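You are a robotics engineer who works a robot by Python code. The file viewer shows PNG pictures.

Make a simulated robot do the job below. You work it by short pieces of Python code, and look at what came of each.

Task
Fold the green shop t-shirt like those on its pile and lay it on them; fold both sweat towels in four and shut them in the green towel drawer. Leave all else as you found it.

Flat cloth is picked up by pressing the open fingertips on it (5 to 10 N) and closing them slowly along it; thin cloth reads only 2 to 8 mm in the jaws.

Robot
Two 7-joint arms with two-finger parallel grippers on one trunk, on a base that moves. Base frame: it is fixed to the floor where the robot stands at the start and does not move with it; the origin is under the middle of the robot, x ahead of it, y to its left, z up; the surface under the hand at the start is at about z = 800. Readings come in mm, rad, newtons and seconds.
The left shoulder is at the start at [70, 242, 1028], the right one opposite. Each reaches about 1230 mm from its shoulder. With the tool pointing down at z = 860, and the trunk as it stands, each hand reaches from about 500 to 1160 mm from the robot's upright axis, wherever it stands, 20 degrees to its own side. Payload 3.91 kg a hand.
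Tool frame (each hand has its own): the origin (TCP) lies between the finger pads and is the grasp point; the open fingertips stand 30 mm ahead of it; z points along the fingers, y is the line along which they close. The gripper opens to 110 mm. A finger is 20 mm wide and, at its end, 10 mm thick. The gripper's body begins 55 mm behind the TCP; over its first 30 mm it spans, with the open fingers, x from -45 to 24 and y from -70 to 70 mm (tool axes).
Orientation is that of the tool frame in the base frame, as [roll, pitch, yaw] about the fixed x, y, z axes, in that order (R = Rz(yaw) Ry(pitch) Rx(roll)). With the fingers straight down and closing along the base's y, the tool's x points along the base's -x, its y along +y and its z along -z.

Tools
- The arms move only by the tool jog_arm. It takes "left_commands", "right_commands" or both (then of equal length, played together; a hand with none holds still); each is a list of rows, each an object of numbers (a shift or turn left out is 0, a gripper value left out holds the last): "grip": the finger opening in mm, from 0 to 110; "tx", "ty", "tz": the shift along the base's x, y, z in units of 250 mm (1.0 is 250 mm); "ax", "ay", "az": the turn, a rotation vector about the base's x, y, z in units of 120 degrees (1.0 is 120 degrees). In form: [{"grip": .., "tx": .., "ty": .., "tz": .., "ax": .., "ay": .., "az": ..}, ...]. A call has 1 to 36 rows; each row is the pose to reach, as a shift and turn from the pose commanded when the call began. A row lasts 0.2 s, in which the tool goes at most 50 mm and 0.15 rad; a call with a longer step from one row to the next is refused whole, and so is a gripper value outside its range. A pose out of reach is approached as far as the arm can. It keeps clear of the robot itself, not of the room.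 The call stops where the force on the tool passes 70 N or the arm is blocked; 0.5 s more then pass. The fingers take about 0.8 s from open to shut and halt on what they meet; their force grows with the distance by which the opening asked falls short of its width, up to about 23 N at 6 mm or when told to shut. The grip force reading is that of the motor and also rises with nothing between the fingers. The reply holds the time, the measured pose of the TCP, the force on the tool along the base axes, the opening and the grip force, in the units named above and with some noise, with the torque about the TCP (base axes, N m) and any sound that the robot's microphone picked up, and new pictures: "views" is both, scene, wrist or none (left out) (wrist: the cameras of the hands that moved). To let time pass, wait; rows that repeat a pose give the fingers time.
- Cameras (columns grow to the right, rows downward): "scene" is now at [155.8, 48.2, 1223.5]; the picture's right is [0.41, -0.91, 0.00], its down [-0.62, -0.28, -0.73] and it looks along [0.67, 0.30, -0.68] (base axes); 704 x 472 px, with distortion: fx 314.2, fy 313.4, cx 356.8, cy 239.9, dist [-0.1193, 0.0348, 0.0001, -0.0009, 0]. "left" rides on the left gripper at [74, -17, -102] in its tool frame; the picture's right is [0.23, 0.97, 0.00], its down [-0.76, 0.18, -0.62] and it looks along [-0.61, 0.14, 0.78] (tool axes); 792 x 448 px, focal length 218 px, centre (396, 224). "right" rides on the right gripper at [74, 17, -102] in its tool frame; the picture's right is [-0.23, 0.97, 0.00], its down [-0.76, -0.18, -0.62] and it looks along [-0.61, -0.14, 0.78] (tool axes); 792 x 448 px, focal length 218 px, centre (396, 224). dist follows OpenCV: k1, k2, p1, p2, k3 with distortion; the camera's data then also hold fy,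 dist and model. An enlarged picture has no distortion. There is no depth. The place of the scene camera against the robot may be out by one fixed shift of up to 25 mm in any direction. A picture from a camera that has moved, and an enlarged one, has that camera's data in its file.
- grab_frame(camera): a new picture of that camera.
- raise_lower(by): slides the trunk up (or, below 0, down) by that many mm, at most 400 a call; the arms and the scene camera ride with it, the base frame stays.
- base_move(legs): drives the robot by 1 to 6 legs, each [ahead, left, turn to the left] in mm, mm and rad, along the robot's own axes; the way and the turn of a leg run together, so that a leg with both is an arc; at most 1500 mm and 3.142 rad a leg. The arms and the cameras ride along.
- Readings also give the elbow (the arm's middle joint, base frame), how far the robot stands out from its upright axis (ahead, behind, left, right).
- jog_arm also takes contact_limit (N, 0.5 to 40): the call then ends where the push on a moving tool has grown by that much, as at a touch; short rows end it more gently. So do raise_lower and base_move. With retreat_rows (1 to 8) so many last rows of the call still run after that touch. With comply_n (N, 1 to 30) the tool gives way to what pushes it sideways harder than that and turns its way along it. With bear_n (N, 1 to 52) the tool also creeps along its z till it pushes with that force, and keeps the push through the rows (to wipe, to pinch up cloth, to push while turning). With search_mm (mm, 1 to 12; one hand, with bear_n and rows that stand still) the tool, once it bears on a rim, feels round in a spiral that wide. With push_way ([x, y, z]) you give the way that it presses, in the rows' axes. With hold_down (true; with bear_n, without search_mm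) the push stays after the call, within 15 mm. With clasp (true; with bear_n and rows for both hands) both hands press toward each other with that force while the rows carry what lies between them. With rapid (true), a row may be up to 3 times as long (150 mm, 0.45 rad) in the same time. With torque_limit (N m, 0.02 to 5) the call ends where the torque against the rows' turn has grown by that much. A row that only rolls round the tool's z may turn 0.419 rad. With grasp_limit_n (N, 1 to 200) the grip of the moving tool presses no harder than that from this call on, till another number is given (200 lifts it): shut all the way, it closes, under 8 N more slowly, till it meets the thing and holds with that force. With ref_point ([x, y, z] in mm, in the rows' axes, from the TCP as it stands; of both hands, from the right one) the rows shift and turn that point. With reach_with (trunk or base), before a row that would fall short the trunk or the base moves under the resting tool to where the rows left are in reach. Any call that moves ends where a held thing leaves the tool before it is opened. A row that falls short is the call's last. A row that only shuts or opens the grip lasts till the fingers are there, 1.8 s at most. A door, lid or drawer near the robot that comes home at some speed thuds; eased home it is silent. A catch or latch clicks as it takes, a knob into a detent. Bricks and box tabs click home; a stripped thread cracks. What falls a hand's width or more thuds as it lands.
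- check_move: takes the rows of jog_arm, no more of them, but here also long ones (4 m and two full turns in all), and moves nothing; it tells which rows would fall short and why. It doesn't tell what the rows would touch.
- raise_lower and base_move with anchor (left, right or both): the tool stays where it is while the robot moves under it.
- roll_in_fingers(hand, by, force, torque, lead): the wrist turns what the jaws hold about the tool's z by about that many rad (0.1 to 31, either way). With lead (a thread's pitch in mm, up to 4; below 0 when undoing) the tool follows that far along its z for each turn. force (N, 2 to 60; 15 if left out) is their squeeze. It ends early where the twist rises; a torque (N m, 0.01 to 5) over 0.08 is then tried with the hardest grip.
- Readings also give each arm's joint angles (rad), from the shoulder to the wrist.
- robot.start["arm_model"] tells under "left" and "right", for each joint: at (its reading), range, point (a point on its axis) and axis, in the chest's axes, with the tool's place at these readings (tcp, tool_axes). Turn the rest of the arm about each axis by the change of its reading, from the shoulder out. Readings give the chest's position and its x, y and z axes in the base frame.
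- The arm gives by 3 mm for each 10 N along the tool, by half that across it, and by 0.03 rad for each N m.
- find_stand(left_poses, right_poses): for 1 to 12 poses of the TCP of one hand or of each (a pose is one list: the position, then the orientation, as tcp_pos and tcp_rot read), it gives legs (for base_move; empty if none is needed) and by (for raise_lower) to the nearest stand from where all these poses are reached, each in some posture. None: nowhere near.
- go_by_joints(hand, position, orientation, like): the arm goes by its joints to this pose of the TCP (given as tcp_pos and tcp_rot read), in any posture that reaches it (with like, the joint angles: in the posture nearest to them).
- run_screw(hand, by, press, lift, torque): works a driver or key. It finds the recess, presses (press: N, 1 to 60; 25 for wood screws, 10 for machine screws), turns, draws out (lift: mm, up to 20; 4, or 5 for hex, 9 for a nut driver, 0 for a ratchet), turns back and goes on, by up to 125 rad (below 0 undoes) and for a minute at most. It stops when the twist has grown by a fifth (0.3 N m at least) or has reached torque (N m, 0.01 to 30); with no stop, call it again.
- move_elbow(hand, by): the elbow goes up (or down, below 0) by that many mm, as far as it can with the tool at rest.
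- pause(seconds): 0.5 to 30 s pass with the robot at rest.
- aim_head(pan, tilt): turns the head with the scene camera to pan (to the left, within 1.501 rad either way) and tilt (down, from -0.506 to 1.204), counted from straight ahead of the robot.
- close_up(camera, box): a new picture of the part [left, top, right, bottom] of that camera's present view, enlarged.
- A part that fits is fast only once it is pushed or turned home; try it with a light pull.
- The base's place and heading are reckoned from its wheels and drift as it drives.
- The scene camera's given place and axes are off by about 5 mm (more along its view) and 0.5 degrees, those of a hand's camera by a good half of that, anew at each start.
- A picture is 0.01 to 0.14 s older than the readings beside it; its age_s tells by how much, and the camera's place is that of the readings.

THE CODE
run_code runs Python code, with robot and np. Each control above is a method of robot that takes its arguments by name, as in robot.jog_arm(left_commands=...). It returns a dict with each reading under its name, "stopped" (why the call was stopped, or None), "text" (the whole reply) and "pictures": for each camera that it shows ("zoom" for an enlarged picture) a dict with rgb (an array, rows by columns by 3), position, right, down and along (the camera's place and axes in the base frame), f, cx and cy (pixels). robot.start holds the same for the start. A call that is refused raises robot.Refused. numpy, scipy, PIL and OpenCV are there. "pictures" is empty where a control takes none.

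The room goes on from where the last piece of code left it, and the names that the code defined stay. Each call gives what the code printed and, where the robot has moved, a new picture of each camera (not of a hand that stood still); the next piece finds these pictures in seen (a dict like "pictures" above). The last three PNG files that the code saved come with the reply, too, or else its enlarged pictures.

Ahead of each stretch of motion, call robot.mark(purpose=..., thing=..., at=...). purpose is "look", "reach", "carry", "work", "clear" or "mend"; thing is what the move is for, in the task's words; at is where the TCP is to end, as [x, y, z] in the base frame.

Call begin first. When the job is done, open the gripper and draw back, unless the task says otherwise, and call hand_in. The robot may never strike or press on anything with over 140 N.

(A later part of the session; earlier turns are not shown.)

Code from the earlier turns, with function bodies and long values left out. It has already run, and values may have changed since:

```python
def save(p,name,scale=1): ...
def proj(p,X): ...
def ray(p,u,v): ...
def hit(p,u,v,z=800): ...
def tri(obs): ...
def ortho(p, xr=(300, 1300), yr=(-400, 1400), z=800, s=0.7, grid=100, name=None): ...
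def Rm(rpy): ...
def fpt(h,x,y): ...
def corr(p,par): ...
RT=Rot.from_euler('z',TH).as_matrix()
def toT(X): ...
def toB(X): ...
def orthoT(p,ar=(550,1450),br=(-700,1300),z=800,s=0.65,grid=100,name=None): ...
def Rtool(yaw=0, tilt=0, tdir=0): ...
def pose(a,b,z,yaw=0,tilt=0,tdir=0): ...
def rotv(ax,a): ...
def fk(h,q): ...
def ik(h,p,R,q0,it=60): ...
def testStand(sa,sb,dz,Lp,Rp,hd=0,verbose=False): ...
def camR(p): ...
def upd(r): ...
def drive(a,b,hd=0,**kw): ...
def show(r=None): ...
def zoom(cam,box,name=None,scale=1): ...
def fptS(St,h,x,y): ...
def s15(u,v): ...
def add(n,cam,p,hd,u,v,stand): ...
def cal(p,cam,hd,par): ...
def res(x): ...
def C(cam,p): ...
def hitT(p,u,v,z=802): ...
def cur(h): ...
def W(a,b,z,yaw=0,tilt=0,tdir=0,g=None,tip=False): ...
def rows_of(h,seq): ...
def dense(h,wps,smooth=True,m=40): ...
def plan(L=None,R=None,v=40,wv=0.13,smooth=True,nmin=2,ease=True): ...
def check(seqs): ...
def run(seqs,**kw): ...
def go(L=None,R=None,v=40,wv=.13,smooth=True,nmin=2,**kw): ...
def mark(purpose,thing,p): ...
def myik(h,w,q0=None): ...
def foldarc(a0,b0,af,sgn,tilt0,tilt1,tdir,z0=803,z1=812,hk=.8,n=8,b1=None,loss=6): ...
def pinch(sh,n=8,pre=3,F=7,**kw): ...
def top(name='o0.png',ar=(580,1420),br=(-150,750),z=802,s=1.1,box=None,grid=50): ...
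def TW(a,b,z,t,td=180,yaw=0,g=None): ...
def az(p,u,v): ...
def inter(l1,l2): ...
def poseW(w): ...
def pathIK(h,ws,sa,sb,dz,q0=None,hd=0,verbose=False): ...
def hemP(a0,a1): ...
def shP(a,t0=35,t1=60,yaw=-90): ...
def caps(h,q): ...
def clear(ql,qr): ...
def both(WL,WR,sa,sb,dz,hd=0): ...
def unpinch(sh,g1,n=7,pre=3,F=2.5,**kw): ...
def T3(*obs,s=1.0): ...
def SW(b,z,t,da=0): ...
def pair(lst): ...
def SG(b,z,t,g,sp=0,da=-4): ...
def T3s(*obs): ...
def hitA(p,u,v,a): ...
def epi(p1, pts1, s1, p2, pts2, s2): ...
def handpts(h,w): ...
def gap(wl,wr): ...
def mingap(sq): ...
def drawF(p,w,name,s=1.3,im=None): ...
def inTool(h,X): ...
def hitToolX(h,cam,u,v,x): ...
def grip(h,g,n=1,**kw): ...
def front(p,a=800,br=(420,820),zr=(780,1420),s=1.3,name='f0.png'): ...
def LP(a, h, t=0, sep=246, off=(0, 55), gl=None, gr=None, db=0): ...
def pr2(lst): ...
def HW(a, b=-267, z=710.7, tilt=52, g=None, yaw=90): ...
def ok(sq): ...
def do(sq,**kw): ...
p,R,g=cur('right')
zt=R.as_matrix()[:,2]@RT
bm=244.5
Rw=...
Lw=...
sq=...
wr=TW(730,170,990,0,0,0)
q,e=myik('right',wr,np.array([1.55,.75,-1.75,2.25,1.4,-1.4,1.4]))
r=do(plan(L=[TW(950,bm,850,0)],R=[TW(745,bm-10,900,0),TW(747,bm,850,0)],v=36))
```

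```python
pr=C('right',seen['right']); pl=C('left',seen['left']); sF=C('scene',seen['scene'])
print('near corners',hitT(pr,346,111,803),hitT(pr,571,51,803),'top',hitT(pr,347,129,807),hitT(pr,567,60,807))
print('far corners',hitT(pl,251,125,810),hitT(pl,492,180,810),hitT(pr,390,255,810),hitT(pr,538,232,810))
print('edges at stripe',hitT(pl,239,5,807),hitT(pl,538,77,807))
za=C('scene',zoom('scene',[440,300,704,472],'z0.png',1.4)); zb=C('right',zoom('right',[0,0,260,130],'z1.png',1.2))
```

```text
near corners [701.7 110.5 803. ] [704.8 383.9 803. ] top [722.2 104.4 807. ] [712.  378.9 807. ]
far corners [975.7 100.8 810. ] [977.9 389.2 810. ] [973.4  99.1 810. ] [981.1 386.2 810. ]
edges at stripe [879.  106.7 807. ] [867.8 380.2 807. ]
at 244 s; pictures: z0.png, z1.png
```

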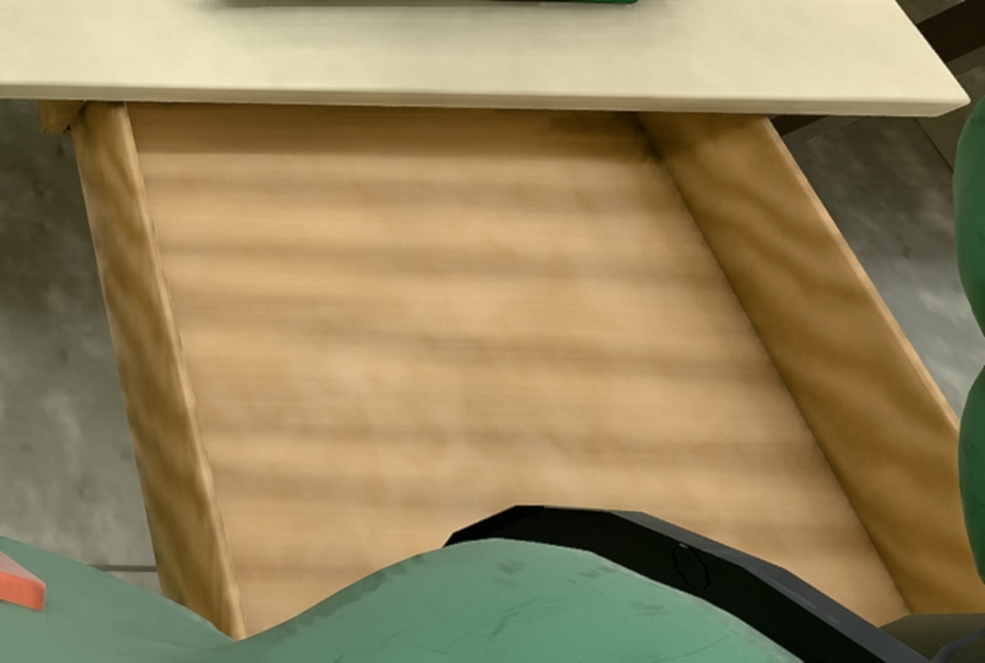

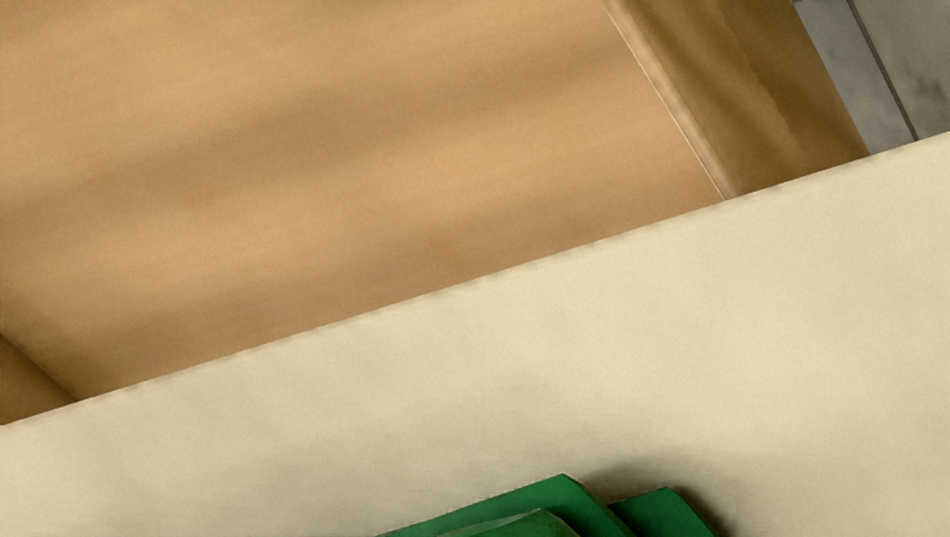

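```python
for z in (750,765): print(z,'L top',hitT(za,127/1.4,105/1.4,z),hitT(za,245/1.4,630/1.4,z),'R top',hitT(za,770/1.4,117/1.4,z),hitT(za,955/1.4,420/1.4,z))
for z in (650,660,670): print(z,'R floor',hitT(za,640/1.4,115/1.4,z),hitT(za,910/1.4,610/1.4,z),hitT(zb,78/1.2,398/1.2,z),'L out bottom',hitT(za,72/1.4,135/1.4,z),hitT(za,160/1.4,595/1.4,z))
bm=244
r=do(plan(L=[TW(956,bm+3,880,0,g=70),TW(958,bm,815,0)],R=[TW(741,bm-8,890,0,g=70),TW(743,bm,814,0)],v=32))
mark('work','orange sweat towel: pinch the middle line',TW(958,bm,806,0))
r=pinch({'left':(0,0),'right':(0,0)},pre=4,F=8,n=10); show(r)
z=zoom('scene',[260,150,440,310],'z0.png',1.2)
```

```text
750 L top [614.8 -64.8 750. ] [327.1 -55.6 750. ] R top [ 605.1 -515.1  750. ] [ 421.  -506.8  750. ]
765 L top [608.6 -58.4 765. ] [327.3 -49.5 765. ] R top [ 599.2 -498.9  765. ] [ 419.2 -490.8  765. ]
650 R floor [ 646.1 -518.5  650. ] [ 332.9 -509.   650. ] [ 571.7 -530.2  650. ] L out bottom [630.9 -57.3 650. ] [342.8 -49.4 650. ]
660 R floor [ 642.2 -509.   660. ] [ 332.9 -499.7  660. ] [ 573.4 -514.9  660. ] L out bottom [627.2 -53.7 660. ] [342.7 -45.9 660. ]
670 R floor [ 638.3 -499.6  670. ] [ 332.9 -490.3  670. ] [ 575.2 -499.7  670. ] L out bottom [623.4 -50.  670. ] [342.7 -42.4 670. ]
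["left joints allow a turn about the tool's z of: [4.189, -1.745]", "right joints allow a turn about the tool's z of: [1.745, -4.712]"]
["left joints allow a turn about the tool's z of: [4.189, -1.745]", "right joints allow a turn about the tool's z of: [1.745, -4.712]"]
left T [957.1 243.1 837.2] F [-1.8  0.4  7.5] w 12.2 gf 16.4 q [1.5, 0.43, -1.89, 1.64, 1.48, -1.23, 1.24] elb [ 760.3  675.7 1204. ]
right T [743.8 245.  837.1] F [ 2.1 -0.8  8.2] w 9.6 gf 23.1 q [1.36, 0.52, -1.81, 2.1, 1.22, -1.38, 1.63] elb [ 726.5 -243.1 1141. ]
robot [185.3 239.9] -0.006 chest z 1250.3 t 257.1
at 257 s; pictures: scene, right, left, z0.png
```

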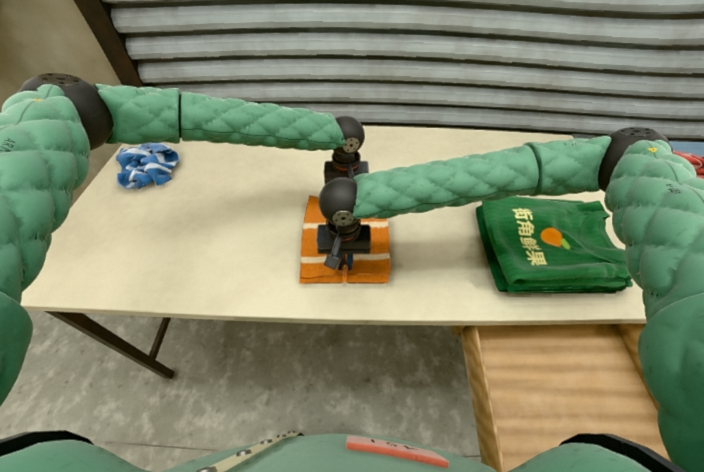

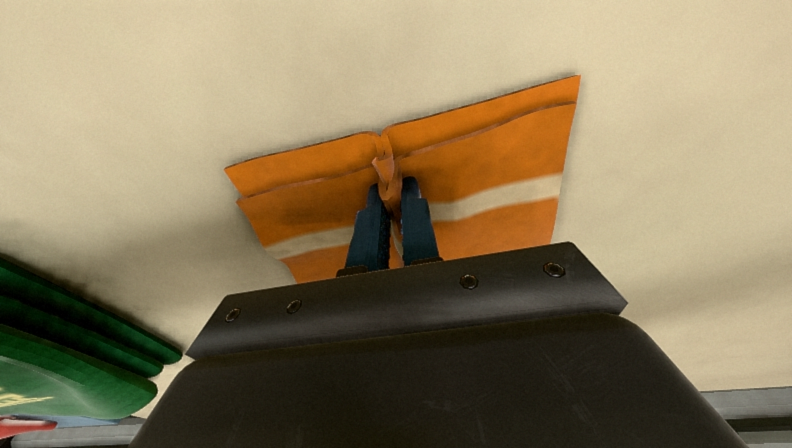

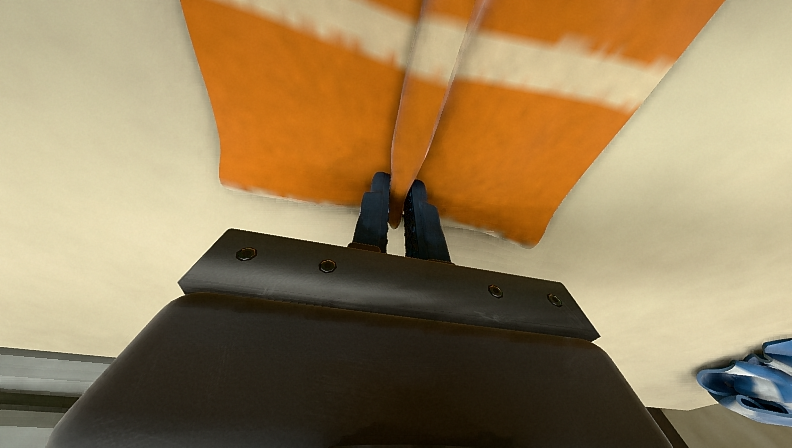

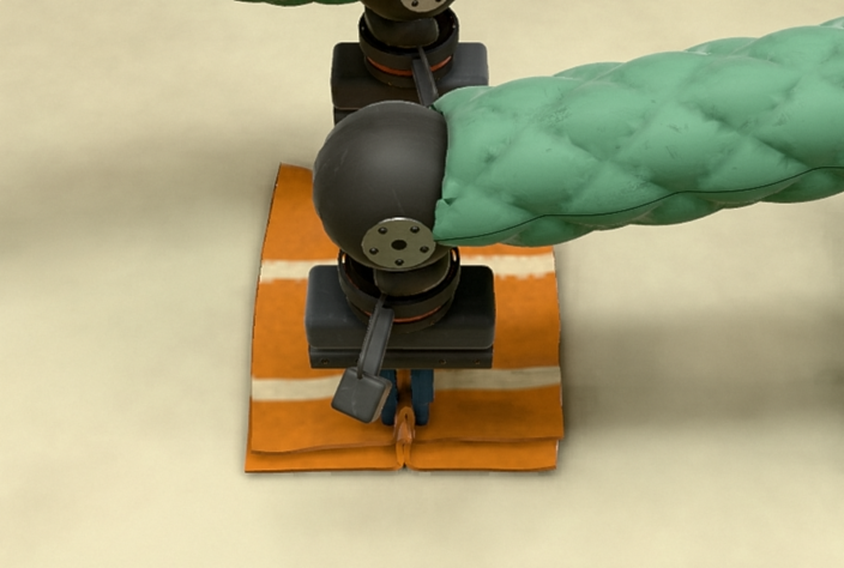

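```python
mark('carry','orange sweat towel, folded in four, to the green towel drawer',TW(550,-420,700,0))
r=do(plan(L=[TW(957,244,880,0),TW(957,240,1030,0)],R=[TW(744,245,880,0),TW(744,240,1030,0)],v=30)); show(r)
z=zoom('scene',[260,80,440,310],'z0.png',1.2)
r=drive(40,140,-0.5); show(r)
```

```text
["left joints allow a turn about the tool's z of: [4.189, -1.745]", "right joints allow a turn about the tool's z of: [1.396, -4.538]"]
left T [ 957.9  240.9 1057.2] F [-0.2  0.1 -0.7] w 12.2 gf 15.7 q [1.72, 0.48, -1.76, 1.74, 1.67, -1.42, 1.25] elb [ 748.7  698.3 1321. ]
right T [ 743.   239.3 1056.7] F [ 0.7 -0.1 -0.8] w 9.6 gf 23.2 q [1.59, 0.56, -1.59, 2.21, 1.58, -1.56, 1.64] elb [ 730.1 -261.  1261. ]
robot [185.3 239.9] -0.006 chest z 1251.5 t 259.6
left T [ 717.3 -226.4 1057.5] F [-0.6  0.4 -0.4] w 12.5 gf 16.7 q [1.72, 0.48, -1.76, 1.74, 1.67, -1.42, 1.24] elb [ 752.3  274.9 1322. ]
right T [ 528.3 -125.6 1056.8] F [ 0.7 -0.4 -0.3] w 9.3 gf 22.6 q [1.59, 0.56, -1.6, 2.21, 1.58, -1.55, 1.64] elb [ 279.5 -558.4 1264. ]
robot [ 37.9 145.7] -0.501 chest z 1253.3 t 262.9
at 263 s; pictures: scene, right, left, z0.png
```

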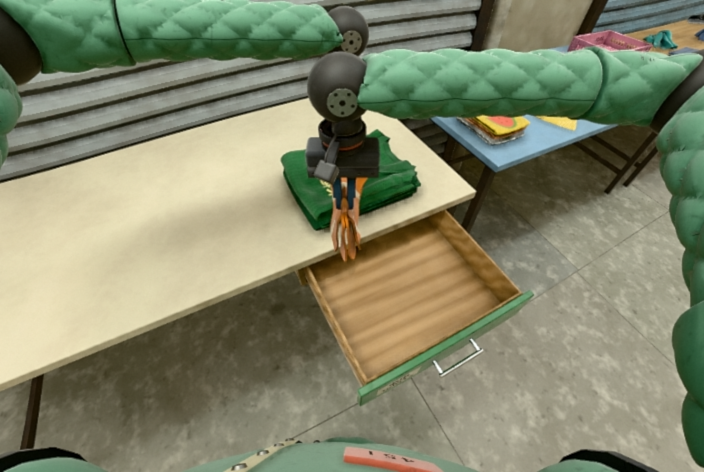

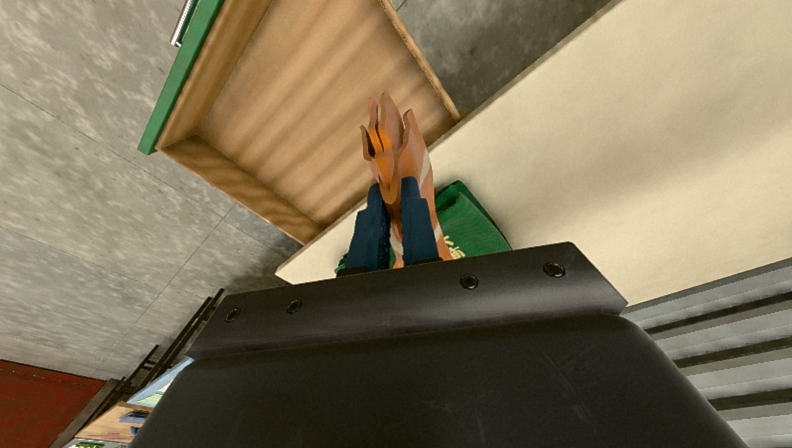

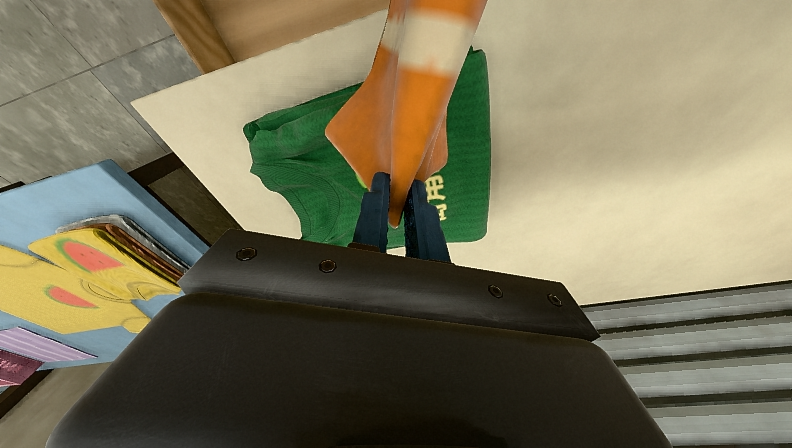

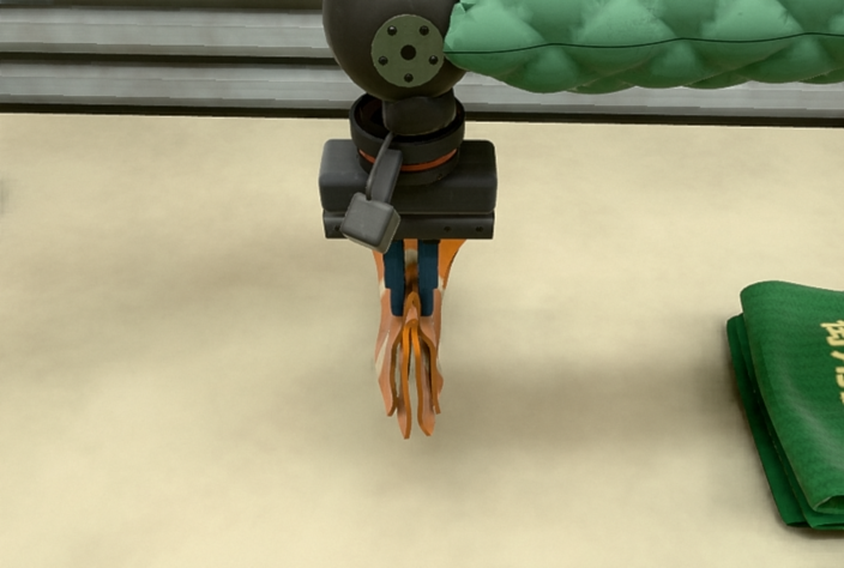

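```python
za=C('scene',zoom('scene',[280,195,545,415],'z0.png',1.5)); zb=C('right',zoom('right',[120,0,480,260],'z1.png',1.3))
```

```text
at 265 s; pictures: z0.png, z1.png
```

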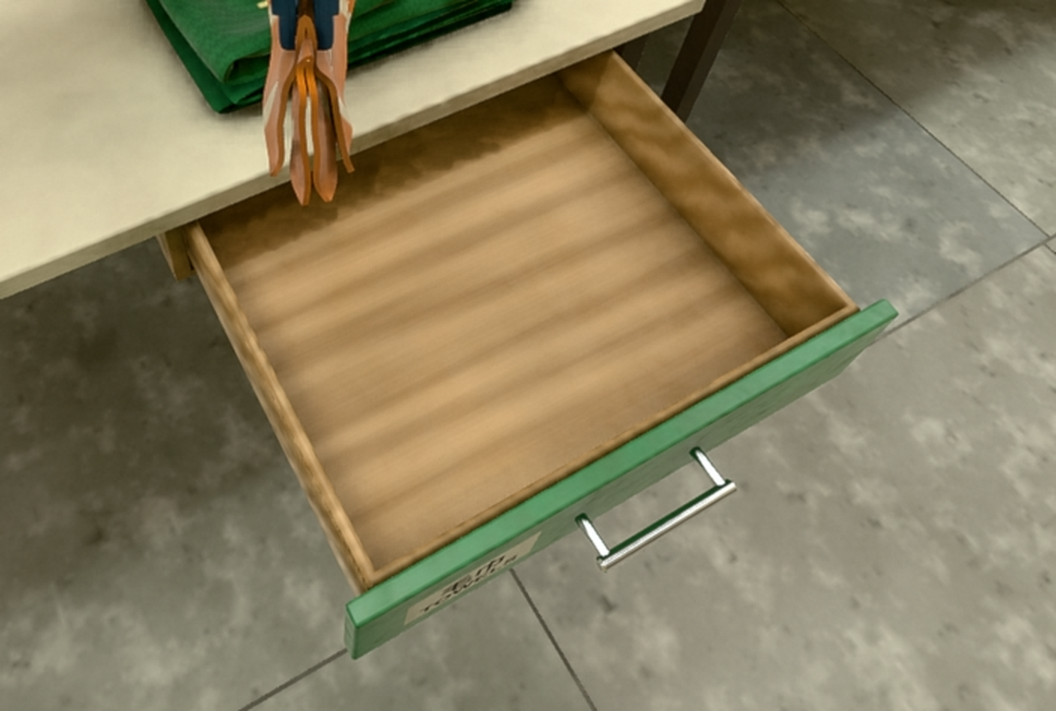

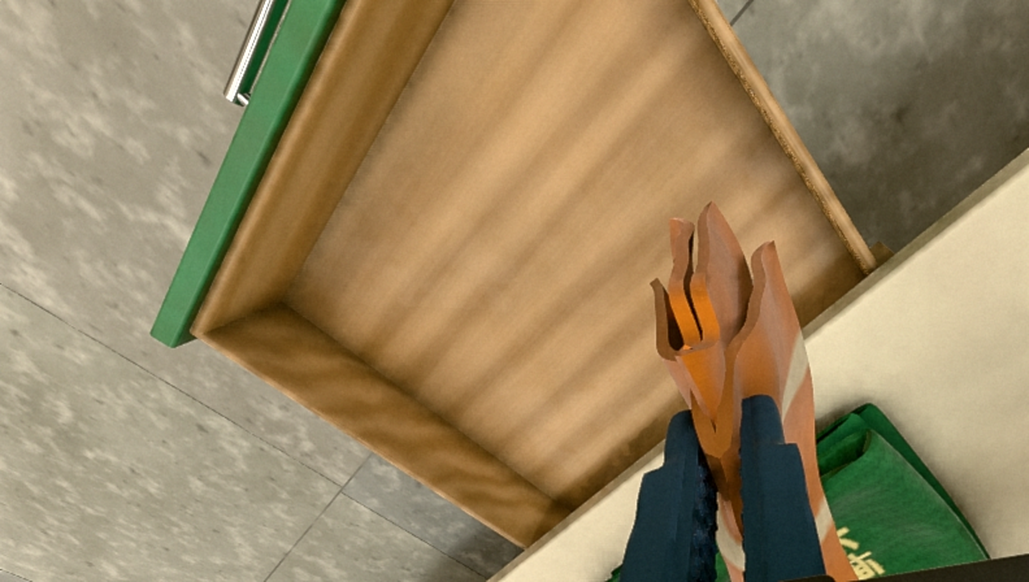

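```python
print('panel top right outer',T3s((za,899,313,1.5),(zb,151,334,1.3)))
print('wall top inner FR',T3s((za,846,306,1.5),(zb,203,332,1.3)))
print('handle right end',T3s((za,733,486,1.5),(zb,232,96,1.3)))
epi(zb,[(287,303),(400,390),(540,490)],1.3,za,[(560,78),(690,225),(790,338),(830,383)],1.5)
for z in (755,765): print(z,'FL inner',hitT(za,374/1.5,572/1.5,z),'BL inner',hitT(za,200/1.5,225/1.5,z),hitT(zb,866/1.3,272/1.3,z),'BR',hitT(za,610/1.5,55/1.5,z))
print('table edge',hitT(za,10/1.5,278/1.5,800),hitT(za,680/1.5,8/1.5,800),hitT(zb,1020/1.3,182/1.3,800),hitT(zb,500/1.3,575/1.3,800))
print('hanging ends',T3s((za,304,205,1.5),(zb,672,220,1.3)),T3s((za,328,202,1.5),(zb,711,203,1.3)))
```

```text
panel top right outer (array([ 261.2, -512.5,  765.3]), [2.2, 2.2])
wall top inner FR (array([ 286.9, -483.5,  761. ]), [2.4, 2.4])
handle right end (array([ 226.3, -329.3,  707. ]), [1.7, 1.7])
(287, 303) [ 301.  -463.7  698.7] 0.0
(400, 390) [ 413.5 -444.6  729.1] 0.1
(540, 490) [ 574.8 -458.9  714.1] 0.2
755 FL inner [295.6 -46.8 755. ] BL inner [608.7 -54.9 755. ] [611.2 -60.6 755. ] BR [ 600. -493.  755.]
765 FL inner [293.6 -45.4 765. ] BL inner [602.2 -53.2 765. ] [607.8 -61.  765. ] BR [ 593.6 -485.   765. ]
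table edge [604.4 100.1 800. ] [ 588.6 -556.6  800. ] [615.   35.8 800. ] [ 592.3 -511.9  800. ]
hanging ends (array([ 484. , -106.4,  917.5]), [10.8, 10.8]) (array([ 486.8, -107.3,  908.8]), [6.4, 6.4])
at 265 s; pictures: none, as the robot has not moved
```

```python
def hitB(p,u,v,b):
    d=ray(p,u,v)@RT; o=p['position']@RT; return (o+d*(b-o[1])/d[1]).round(1)
print('floor corner',hitB(zb,287/1.3,303/1.3,-484),hitA(zb,287/1.3,303/1.3,287),hitB(za,690/1.5,225/1.5,-488))
def TT(a,b,z,ta=0,tb=0,yaw=0,g=None):
    # fingers lean by ta toward +a and by tb toward +b
    t=np.hypot(ta,tb); return TW(a,b,z,t,np.degrees(np.arctan2(tb,ta)),yaw,g=g)
def DP(b,z,tb=0,g=None,da=0,ta=12):
    s=0.018*(b+400)+da
    return TT(553+s,b+2,z,ta,tb,-1,g),TT(339+s,b-2,z,0,tb,-1,g)
def dpair(lst):
    l=[DP(*x) for x in lst]; return dict(L=[x[0] for x in l],R=[x[1] for x in l])
kw=dpair([(-135,850),(-170,803),(-250,768,4),(-330,735,8),(-385,712,10)])
kw['L']=[TT(600,-190,960,4,0,-12)]+kw['L']; kw['R']=[TT(391,-150,960,0,0,-12)]+kw['R']
sq=plan(**kw,v=26); print(len(sq['left']),mingap(sq),ok(sq))
def envgap(sq):
    m=1e9
    for h in sq:
        for w in sq[h]:
            X=handpts(h,w); a=X[:,0]-0.02*(X[:,1]+300); b=X[:,1]+0.02*(X[:,0]-450); z=X[:,2]
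            def bd(lo,hi): 
                Q=np.stack([a,b,z],1); return np.linalg.norm(np.maximum(0,np.maximum(np.array(lo)-Q,Q-np.array(hi))),axis=1).min()
            m=min(m,bd((597,-600,770),(1400,1100,800)),bd((262,-515,650),(290,-25,767)),bd((280,-500,650),(620,-486,762)),bd((280,-52,650),(620,-38,762)))
    return round(float(m))
print(envgap(sq)); print(ok(plan(**dpair([(-200,850),(-395,697,10),(-440,690,5)]))))
```

```text
floor corner [ 292.  -484.   674.7] [ 287.  -495.3  661.4] [ 438.7 -488.   668. ]
25 32 True
14
True
at 265 s; pictures: scene
```

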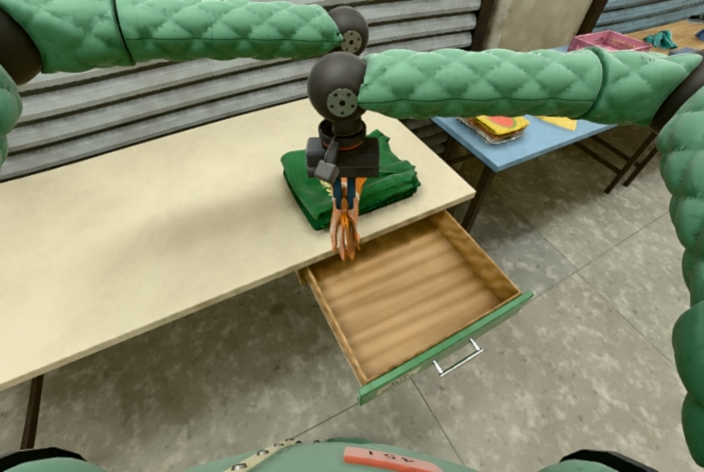

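```python
kw=dpair([(-135,925,0,None,2,8),(-135,845),(-170,803),(-250,768,4),(-330,735,8),(-385,712,10)])
kw['L']=[TT(620,-190,1015,3,0,-15)]+kw['L']; kw['R']=[TT(414,-137,1015,0,0,-15)]+kw['R']
sq=plan(**kw,v=28); print(len(sq['left']),mingap(sq),envgap(sq))
r=do(sq); show(r)
za=C('scene',zoom('scene',[280,195,545,415],'z0.png',1.4))
```

```text
25 32 14
NOT RUN: right hand would fall short: row 8, 9, 10, 11 (row 8: joint 4 at its end (1 is at the shoulder); short by 13.0 mm and 0.017 rad; another posture of the arm reaches the last pose; with reach_with the robot looks for a place from which the rows are in reach)
Traceback (most recent call last):
  File "code91", line 5, in <module>
    r=do(sq); show(r)
  File "code78", line 9, in do
    if not ok(sq): raise RuntimeError('out of reach')
                   ^^^^^^^^^^^^^^^^^^^^^^^^^^^^^^^^^^
RuntimeError: out of reach
at 265 s; pictures: scene
```

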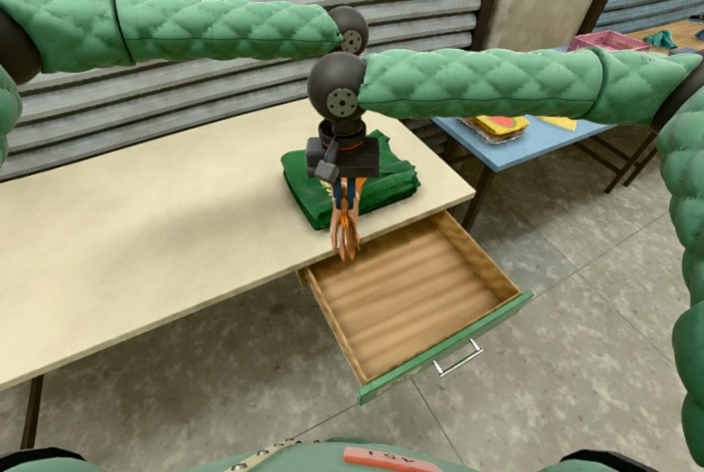

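```python
kw=dpair([(-185,920,0,None,2,8),(-172,845),(-190,802),(-262,768,4),(-335,735,8),(-385,712,10)])
kw['L']=[TT(625,-215,1015,3,0,-15)]+kw['L']; kw['R']=[TT(419,-162,1015,0,0,-15)]+kw['R']
sq=plan(**kw,v=28); print(len(sq['left']),mingap(sq),envgap(sq))
r=do(sq); show(r)
za=C('scene',zoom('scene',[280,195,545,415],'z0.png',1.4))
```

```text
24 32 14
NOT RUN: right hand would fall short: row 9, 10 (row 9: joint 4 at its end (1 is at the shoulder); short by 24.0 mm and 0.035 rad; another posture of the arm reaches the last pose; with reach_with the robot looks for a place from which the rows are in reach)
Traceback (most recent call last):
  File "code92", line 5, in <module>
    r=do(sq); show(r)
  File "code78", line 9, in do
    if not ok(sq): raise RuntimeError('out of reach')
                   ^^^^^^^^^^^^^^^^^^^^^^^^^^^^^^^^^^
RuntimeError: out of reach
at 265 s; pictures: scene
```

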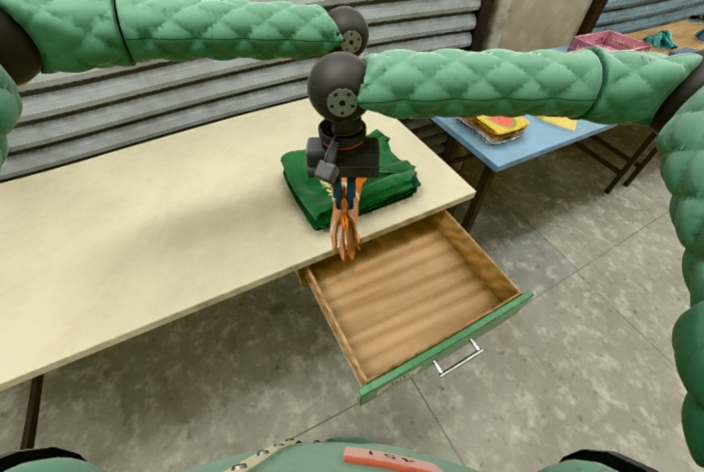

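```python
kw=dpair([(-250,920,0,None,2,6),(-200,845),(-180,803),(-258,768,4),(-333,735,8),(-385,712,10)])
kw['L']=[TT(625,-260,1015,2,0,-15)]+kw['L']; kw['R']=[TT(419,-207,1015,0,0,-15)]+kw['R']
sq=plan(**kw,v=28); print(len(sq['left']),mingap(sq),envgap(sq))
r=do(sq); show(r)
za=C('scene',zoom('scene',[280,195,545,415],'z0.png',1.4))
```

```text
25 32 14
["left joints allow a turn about the tool's z of: [4.887, -1.047]", "right joints allow a turn about the tool's z of: [2.443, -3.491]"]
left T [ 547.2 -387.6  740.8] F [-0.6  0.5 -0.3] w 11.8 gf 15.6 q [1.4, -0.06, -2.0, 1.37, 1.35, -1.37, 2.01] elb [ 650.2   12.6 1150. ]
right T [ 340.1 -392.2  741. ] F [ 0.4  0.1 -0.3] w 9.3 gf 22.7 q [1.24, 1.18, -1.9, 2.13, 1.24, -1.04, 0.54] elb [ -51.4 -636.8 1165. ]
robot [ 38.1 145.8] -0.501 chest z 1253.1 t 270.4
at 270 s; pictures: scene, right, left, z0.png
```

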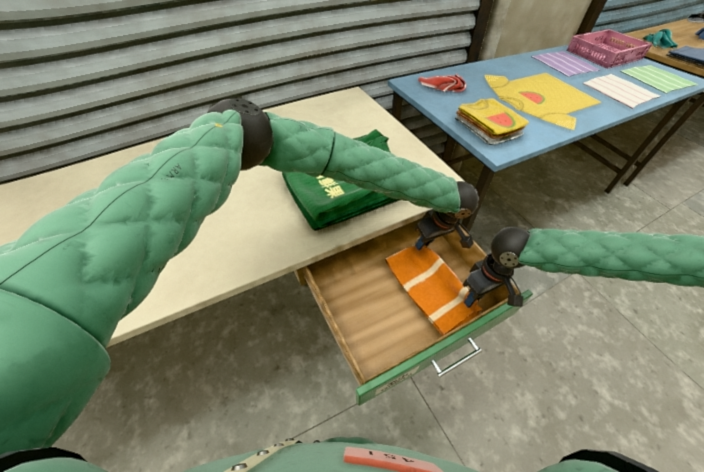

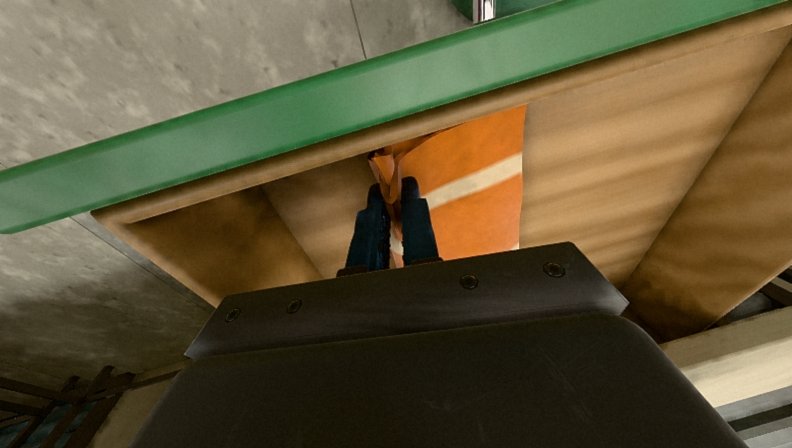

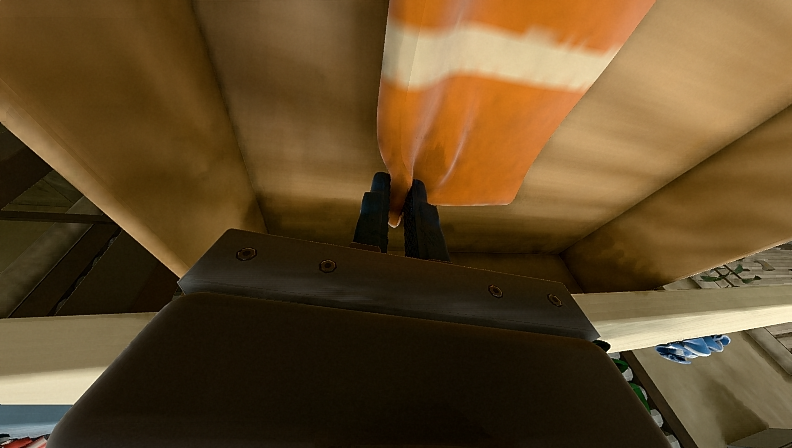

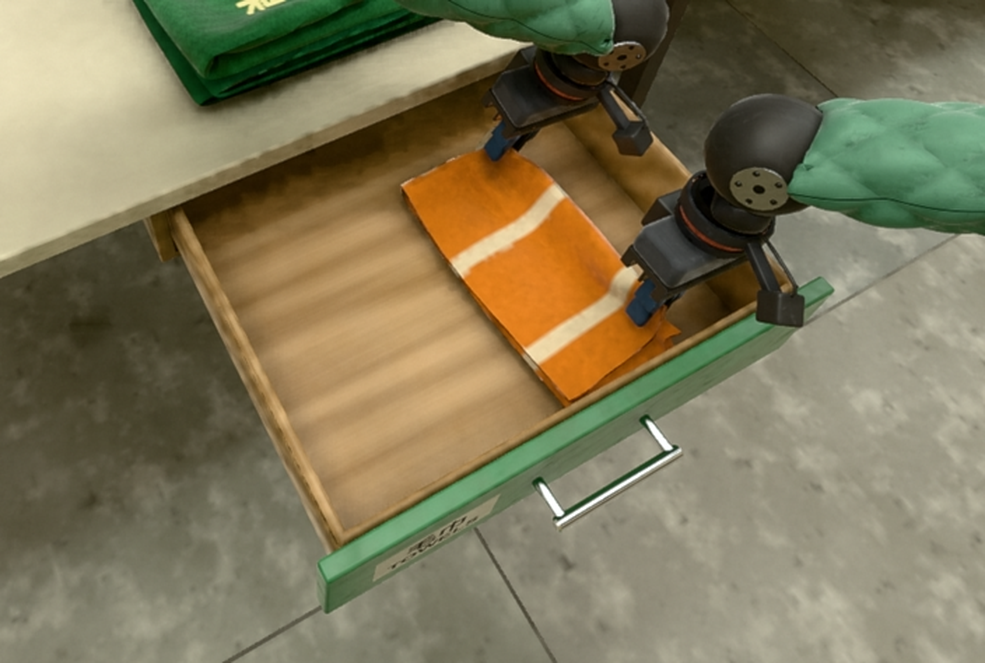

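```python
lst=[(-394,705,10,0),(-402,698,9,0),(-405,695,8,20),(-410,694,7,30),(-420,693,6,38),(-432,693,5,42),(-443,695,4,42),(-446,705,3,42),(-444,735,2,42),(-438,775,0,44),(-425,815,0,46),(-405,850,0,48),(-385,870,0,50)]
l=[DP(*x) for x in lst]; sq={'left':[x[0] for x in l],'right':[x[1] for x in l]}; print(envgap(sq),mingap(sq))
assert envgap(sq)>=7
mark('clear','orange sweat towel',sq['left'][-1])
r=do(sq); show(r)
za=C('scene',zoom('scene',[280,195,545,415],'z0.png',1.4))
```

```text
1 32
Traceback (most recent call last):
  File "code94", line 4, in <module>
    assert envgap(sq)>=7
           ^^^^^^^^^^^^^
AssertionError
at 270 s; pictures: none, as the robot has not moved
```

```python
print([(envgap({'left':[a]}),envgap({'right':[b]})) for a,b in zip(sq['left'],sq['right'])])
```

```text
[(14, 16), (8, 9), (6, 8), (2, 8), (1, 8), (4, 11), (7, 3), (10, 2), (14, 6), (23, 18), (36, 58), (61, 93), (79, 111)]
at 270 s; pictures: none, as the robot has not moved
```

```python
lst=[(-393,706,8,0),(-400,700,6,0),(-403,698,4,20),(-408,697,3,30),(-416,697,2,36),(-426,697,1,38),(-435,698,0,38),(-438,708,0,38),(-436,738,0,40),(-430,778,0,44),(-418,818,0,46),(-400,850,0,48),(-382,870,0,50)]
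l=[DP(*x) for x in lst]; sq={'left':[x[0] for x in l],'right':[x[1] for x in l]}; print(envgap(sq),mingap(sq))
assert envgap(sq)>=7
mark('clear','orange sweat towel',sq['left'][-1])
r=do(sq); show(r)
za=C('scene',zoom('scene',[280,195,545,415],'z0.png',1.4))
```

```text
11 32
["left joints allow a turn about the tool's z of: [5.061, -0.873]", "right joints allow a turn about the tool's z of: [2.269, -3.665]"]
left T [ 547.3 -379.8  899.6] F [-0.3 -0.1 -0.1] w 50.9 gf 0.0 q [1.59, 0.07, -1.89, 1.64, 1.37, -1.35, 2.1] elb [ 694.1   64.6 1249. ]
right T [ 338.8 -384.1  899.8] F [-0.3  0.1  0. ] w 50.6 gf 0.1 q [1.45, 1.24, -1.81, 2.36, 1.28, -1.35, 0.67] elb [ -76.  -641.5 1215. ]
robot [ 38.1 145.8] -0.501 chest z 1247.6 t 273.8
at 274 s; pictures: scene, right, left, z0.png
```

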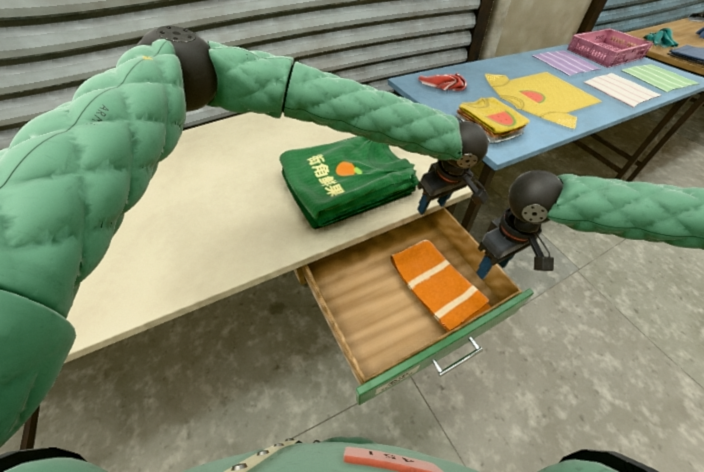

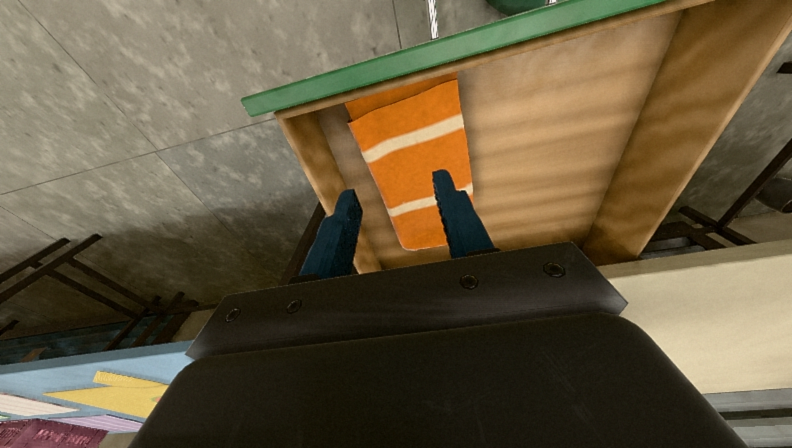

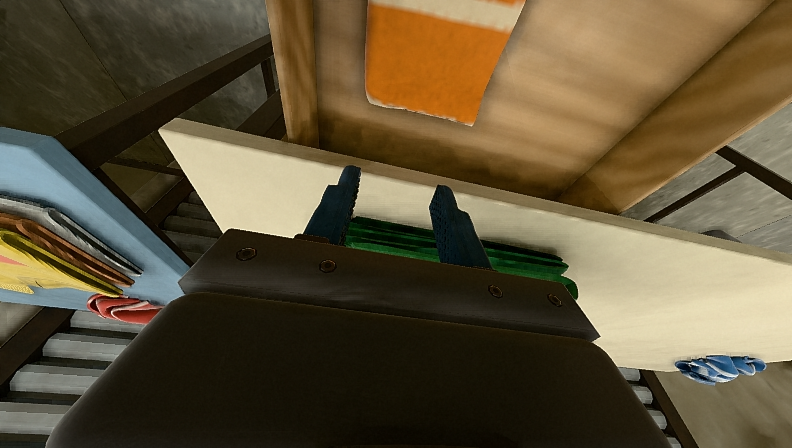

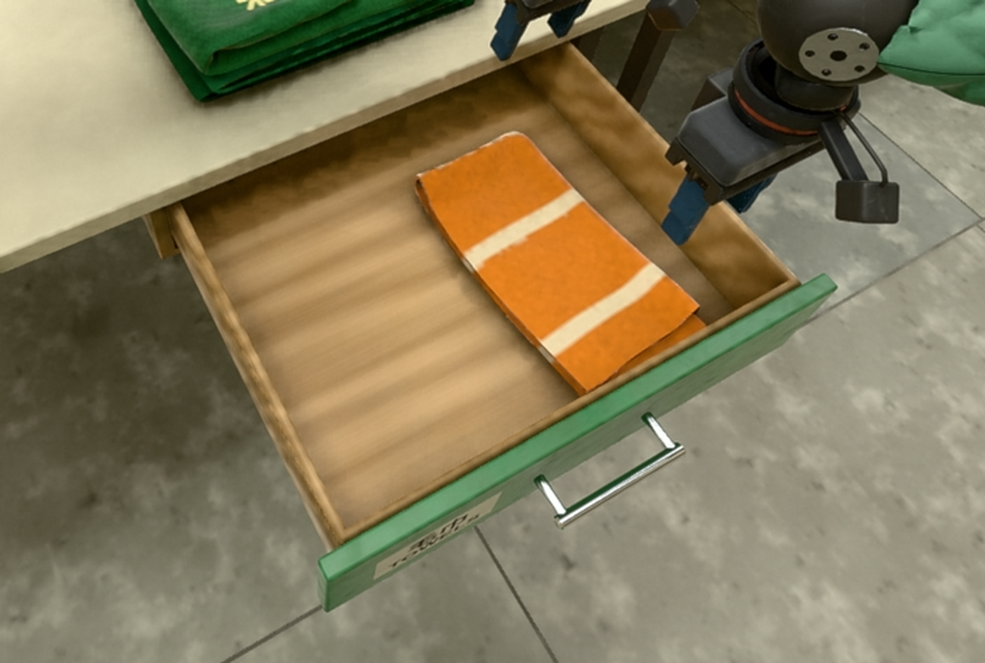

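```python
mark('reach','blue sweat towel',[950,1030,1070])
sq=plan(L=[TW(600,-300,990,0,0,-10),TW(740,-20,1060,0,0,-28)],R=[TW(380,-380,980,0,0,-10),TW(500,-350,1060,0,0,-28)],v=44)
r=do(sq)
r=drive(250,800,0); show(r)
```

```text
["left joints allow a turn about the tool's z of: [4.014, -1.745]", "right joints allow a turn about the tool's z of: [1.745, -4.014]"]
left T [ 930.2  989.2 1089.2] F [-0.1 -0.1 -0.3] w 50.9 gf 0.1 q [1.77, 0.86, -1.74, 2.02, 1.67, -1.5, 1.16] elb [ 674. 1423. 1317.]
right T [ 882.3  584.5 1090.9] F [-0.3 -0.1  0. ] w 50.6 gf 0.0 q [1.68, 0.95, -1.62, 2.15, 1.65, -1.57, 1.18] elb [ 658.9  131.6 1284. ]
robot [238.7 785.3] 0.012 chest z 1246.7 t 282.0
at 282 s; pictures: scene, right, left
```

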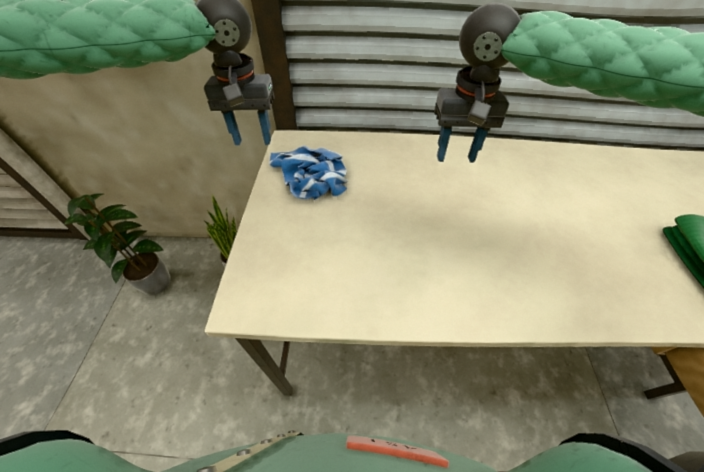

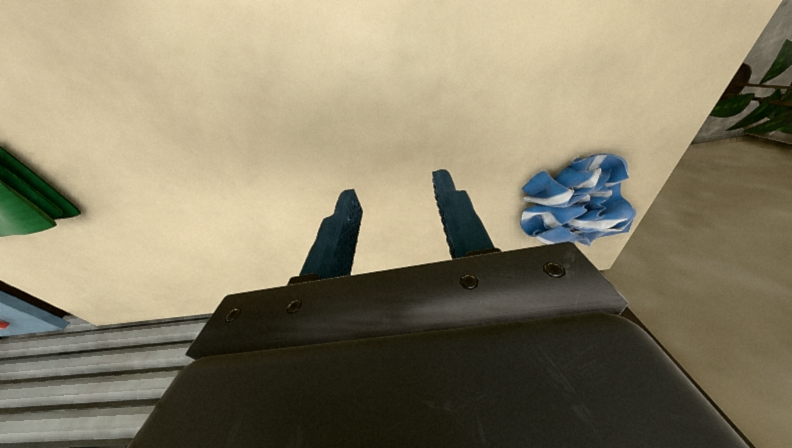

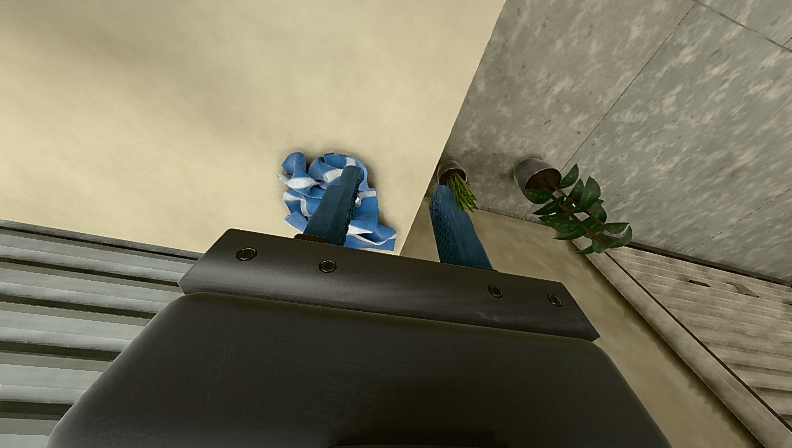

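```python
za=C('scene',zoom('scene',[262,138,358,206],'z0.png',1.6)); zb=C('right',zoom('right',[505,145,650,255],'z1.png',1.6)); zc=C('left',zoom('left',[265,143,410,258],'z2.png',1.6))
```

```text
at 282 s; pictures: z0.png, z1.png, z2.png
```

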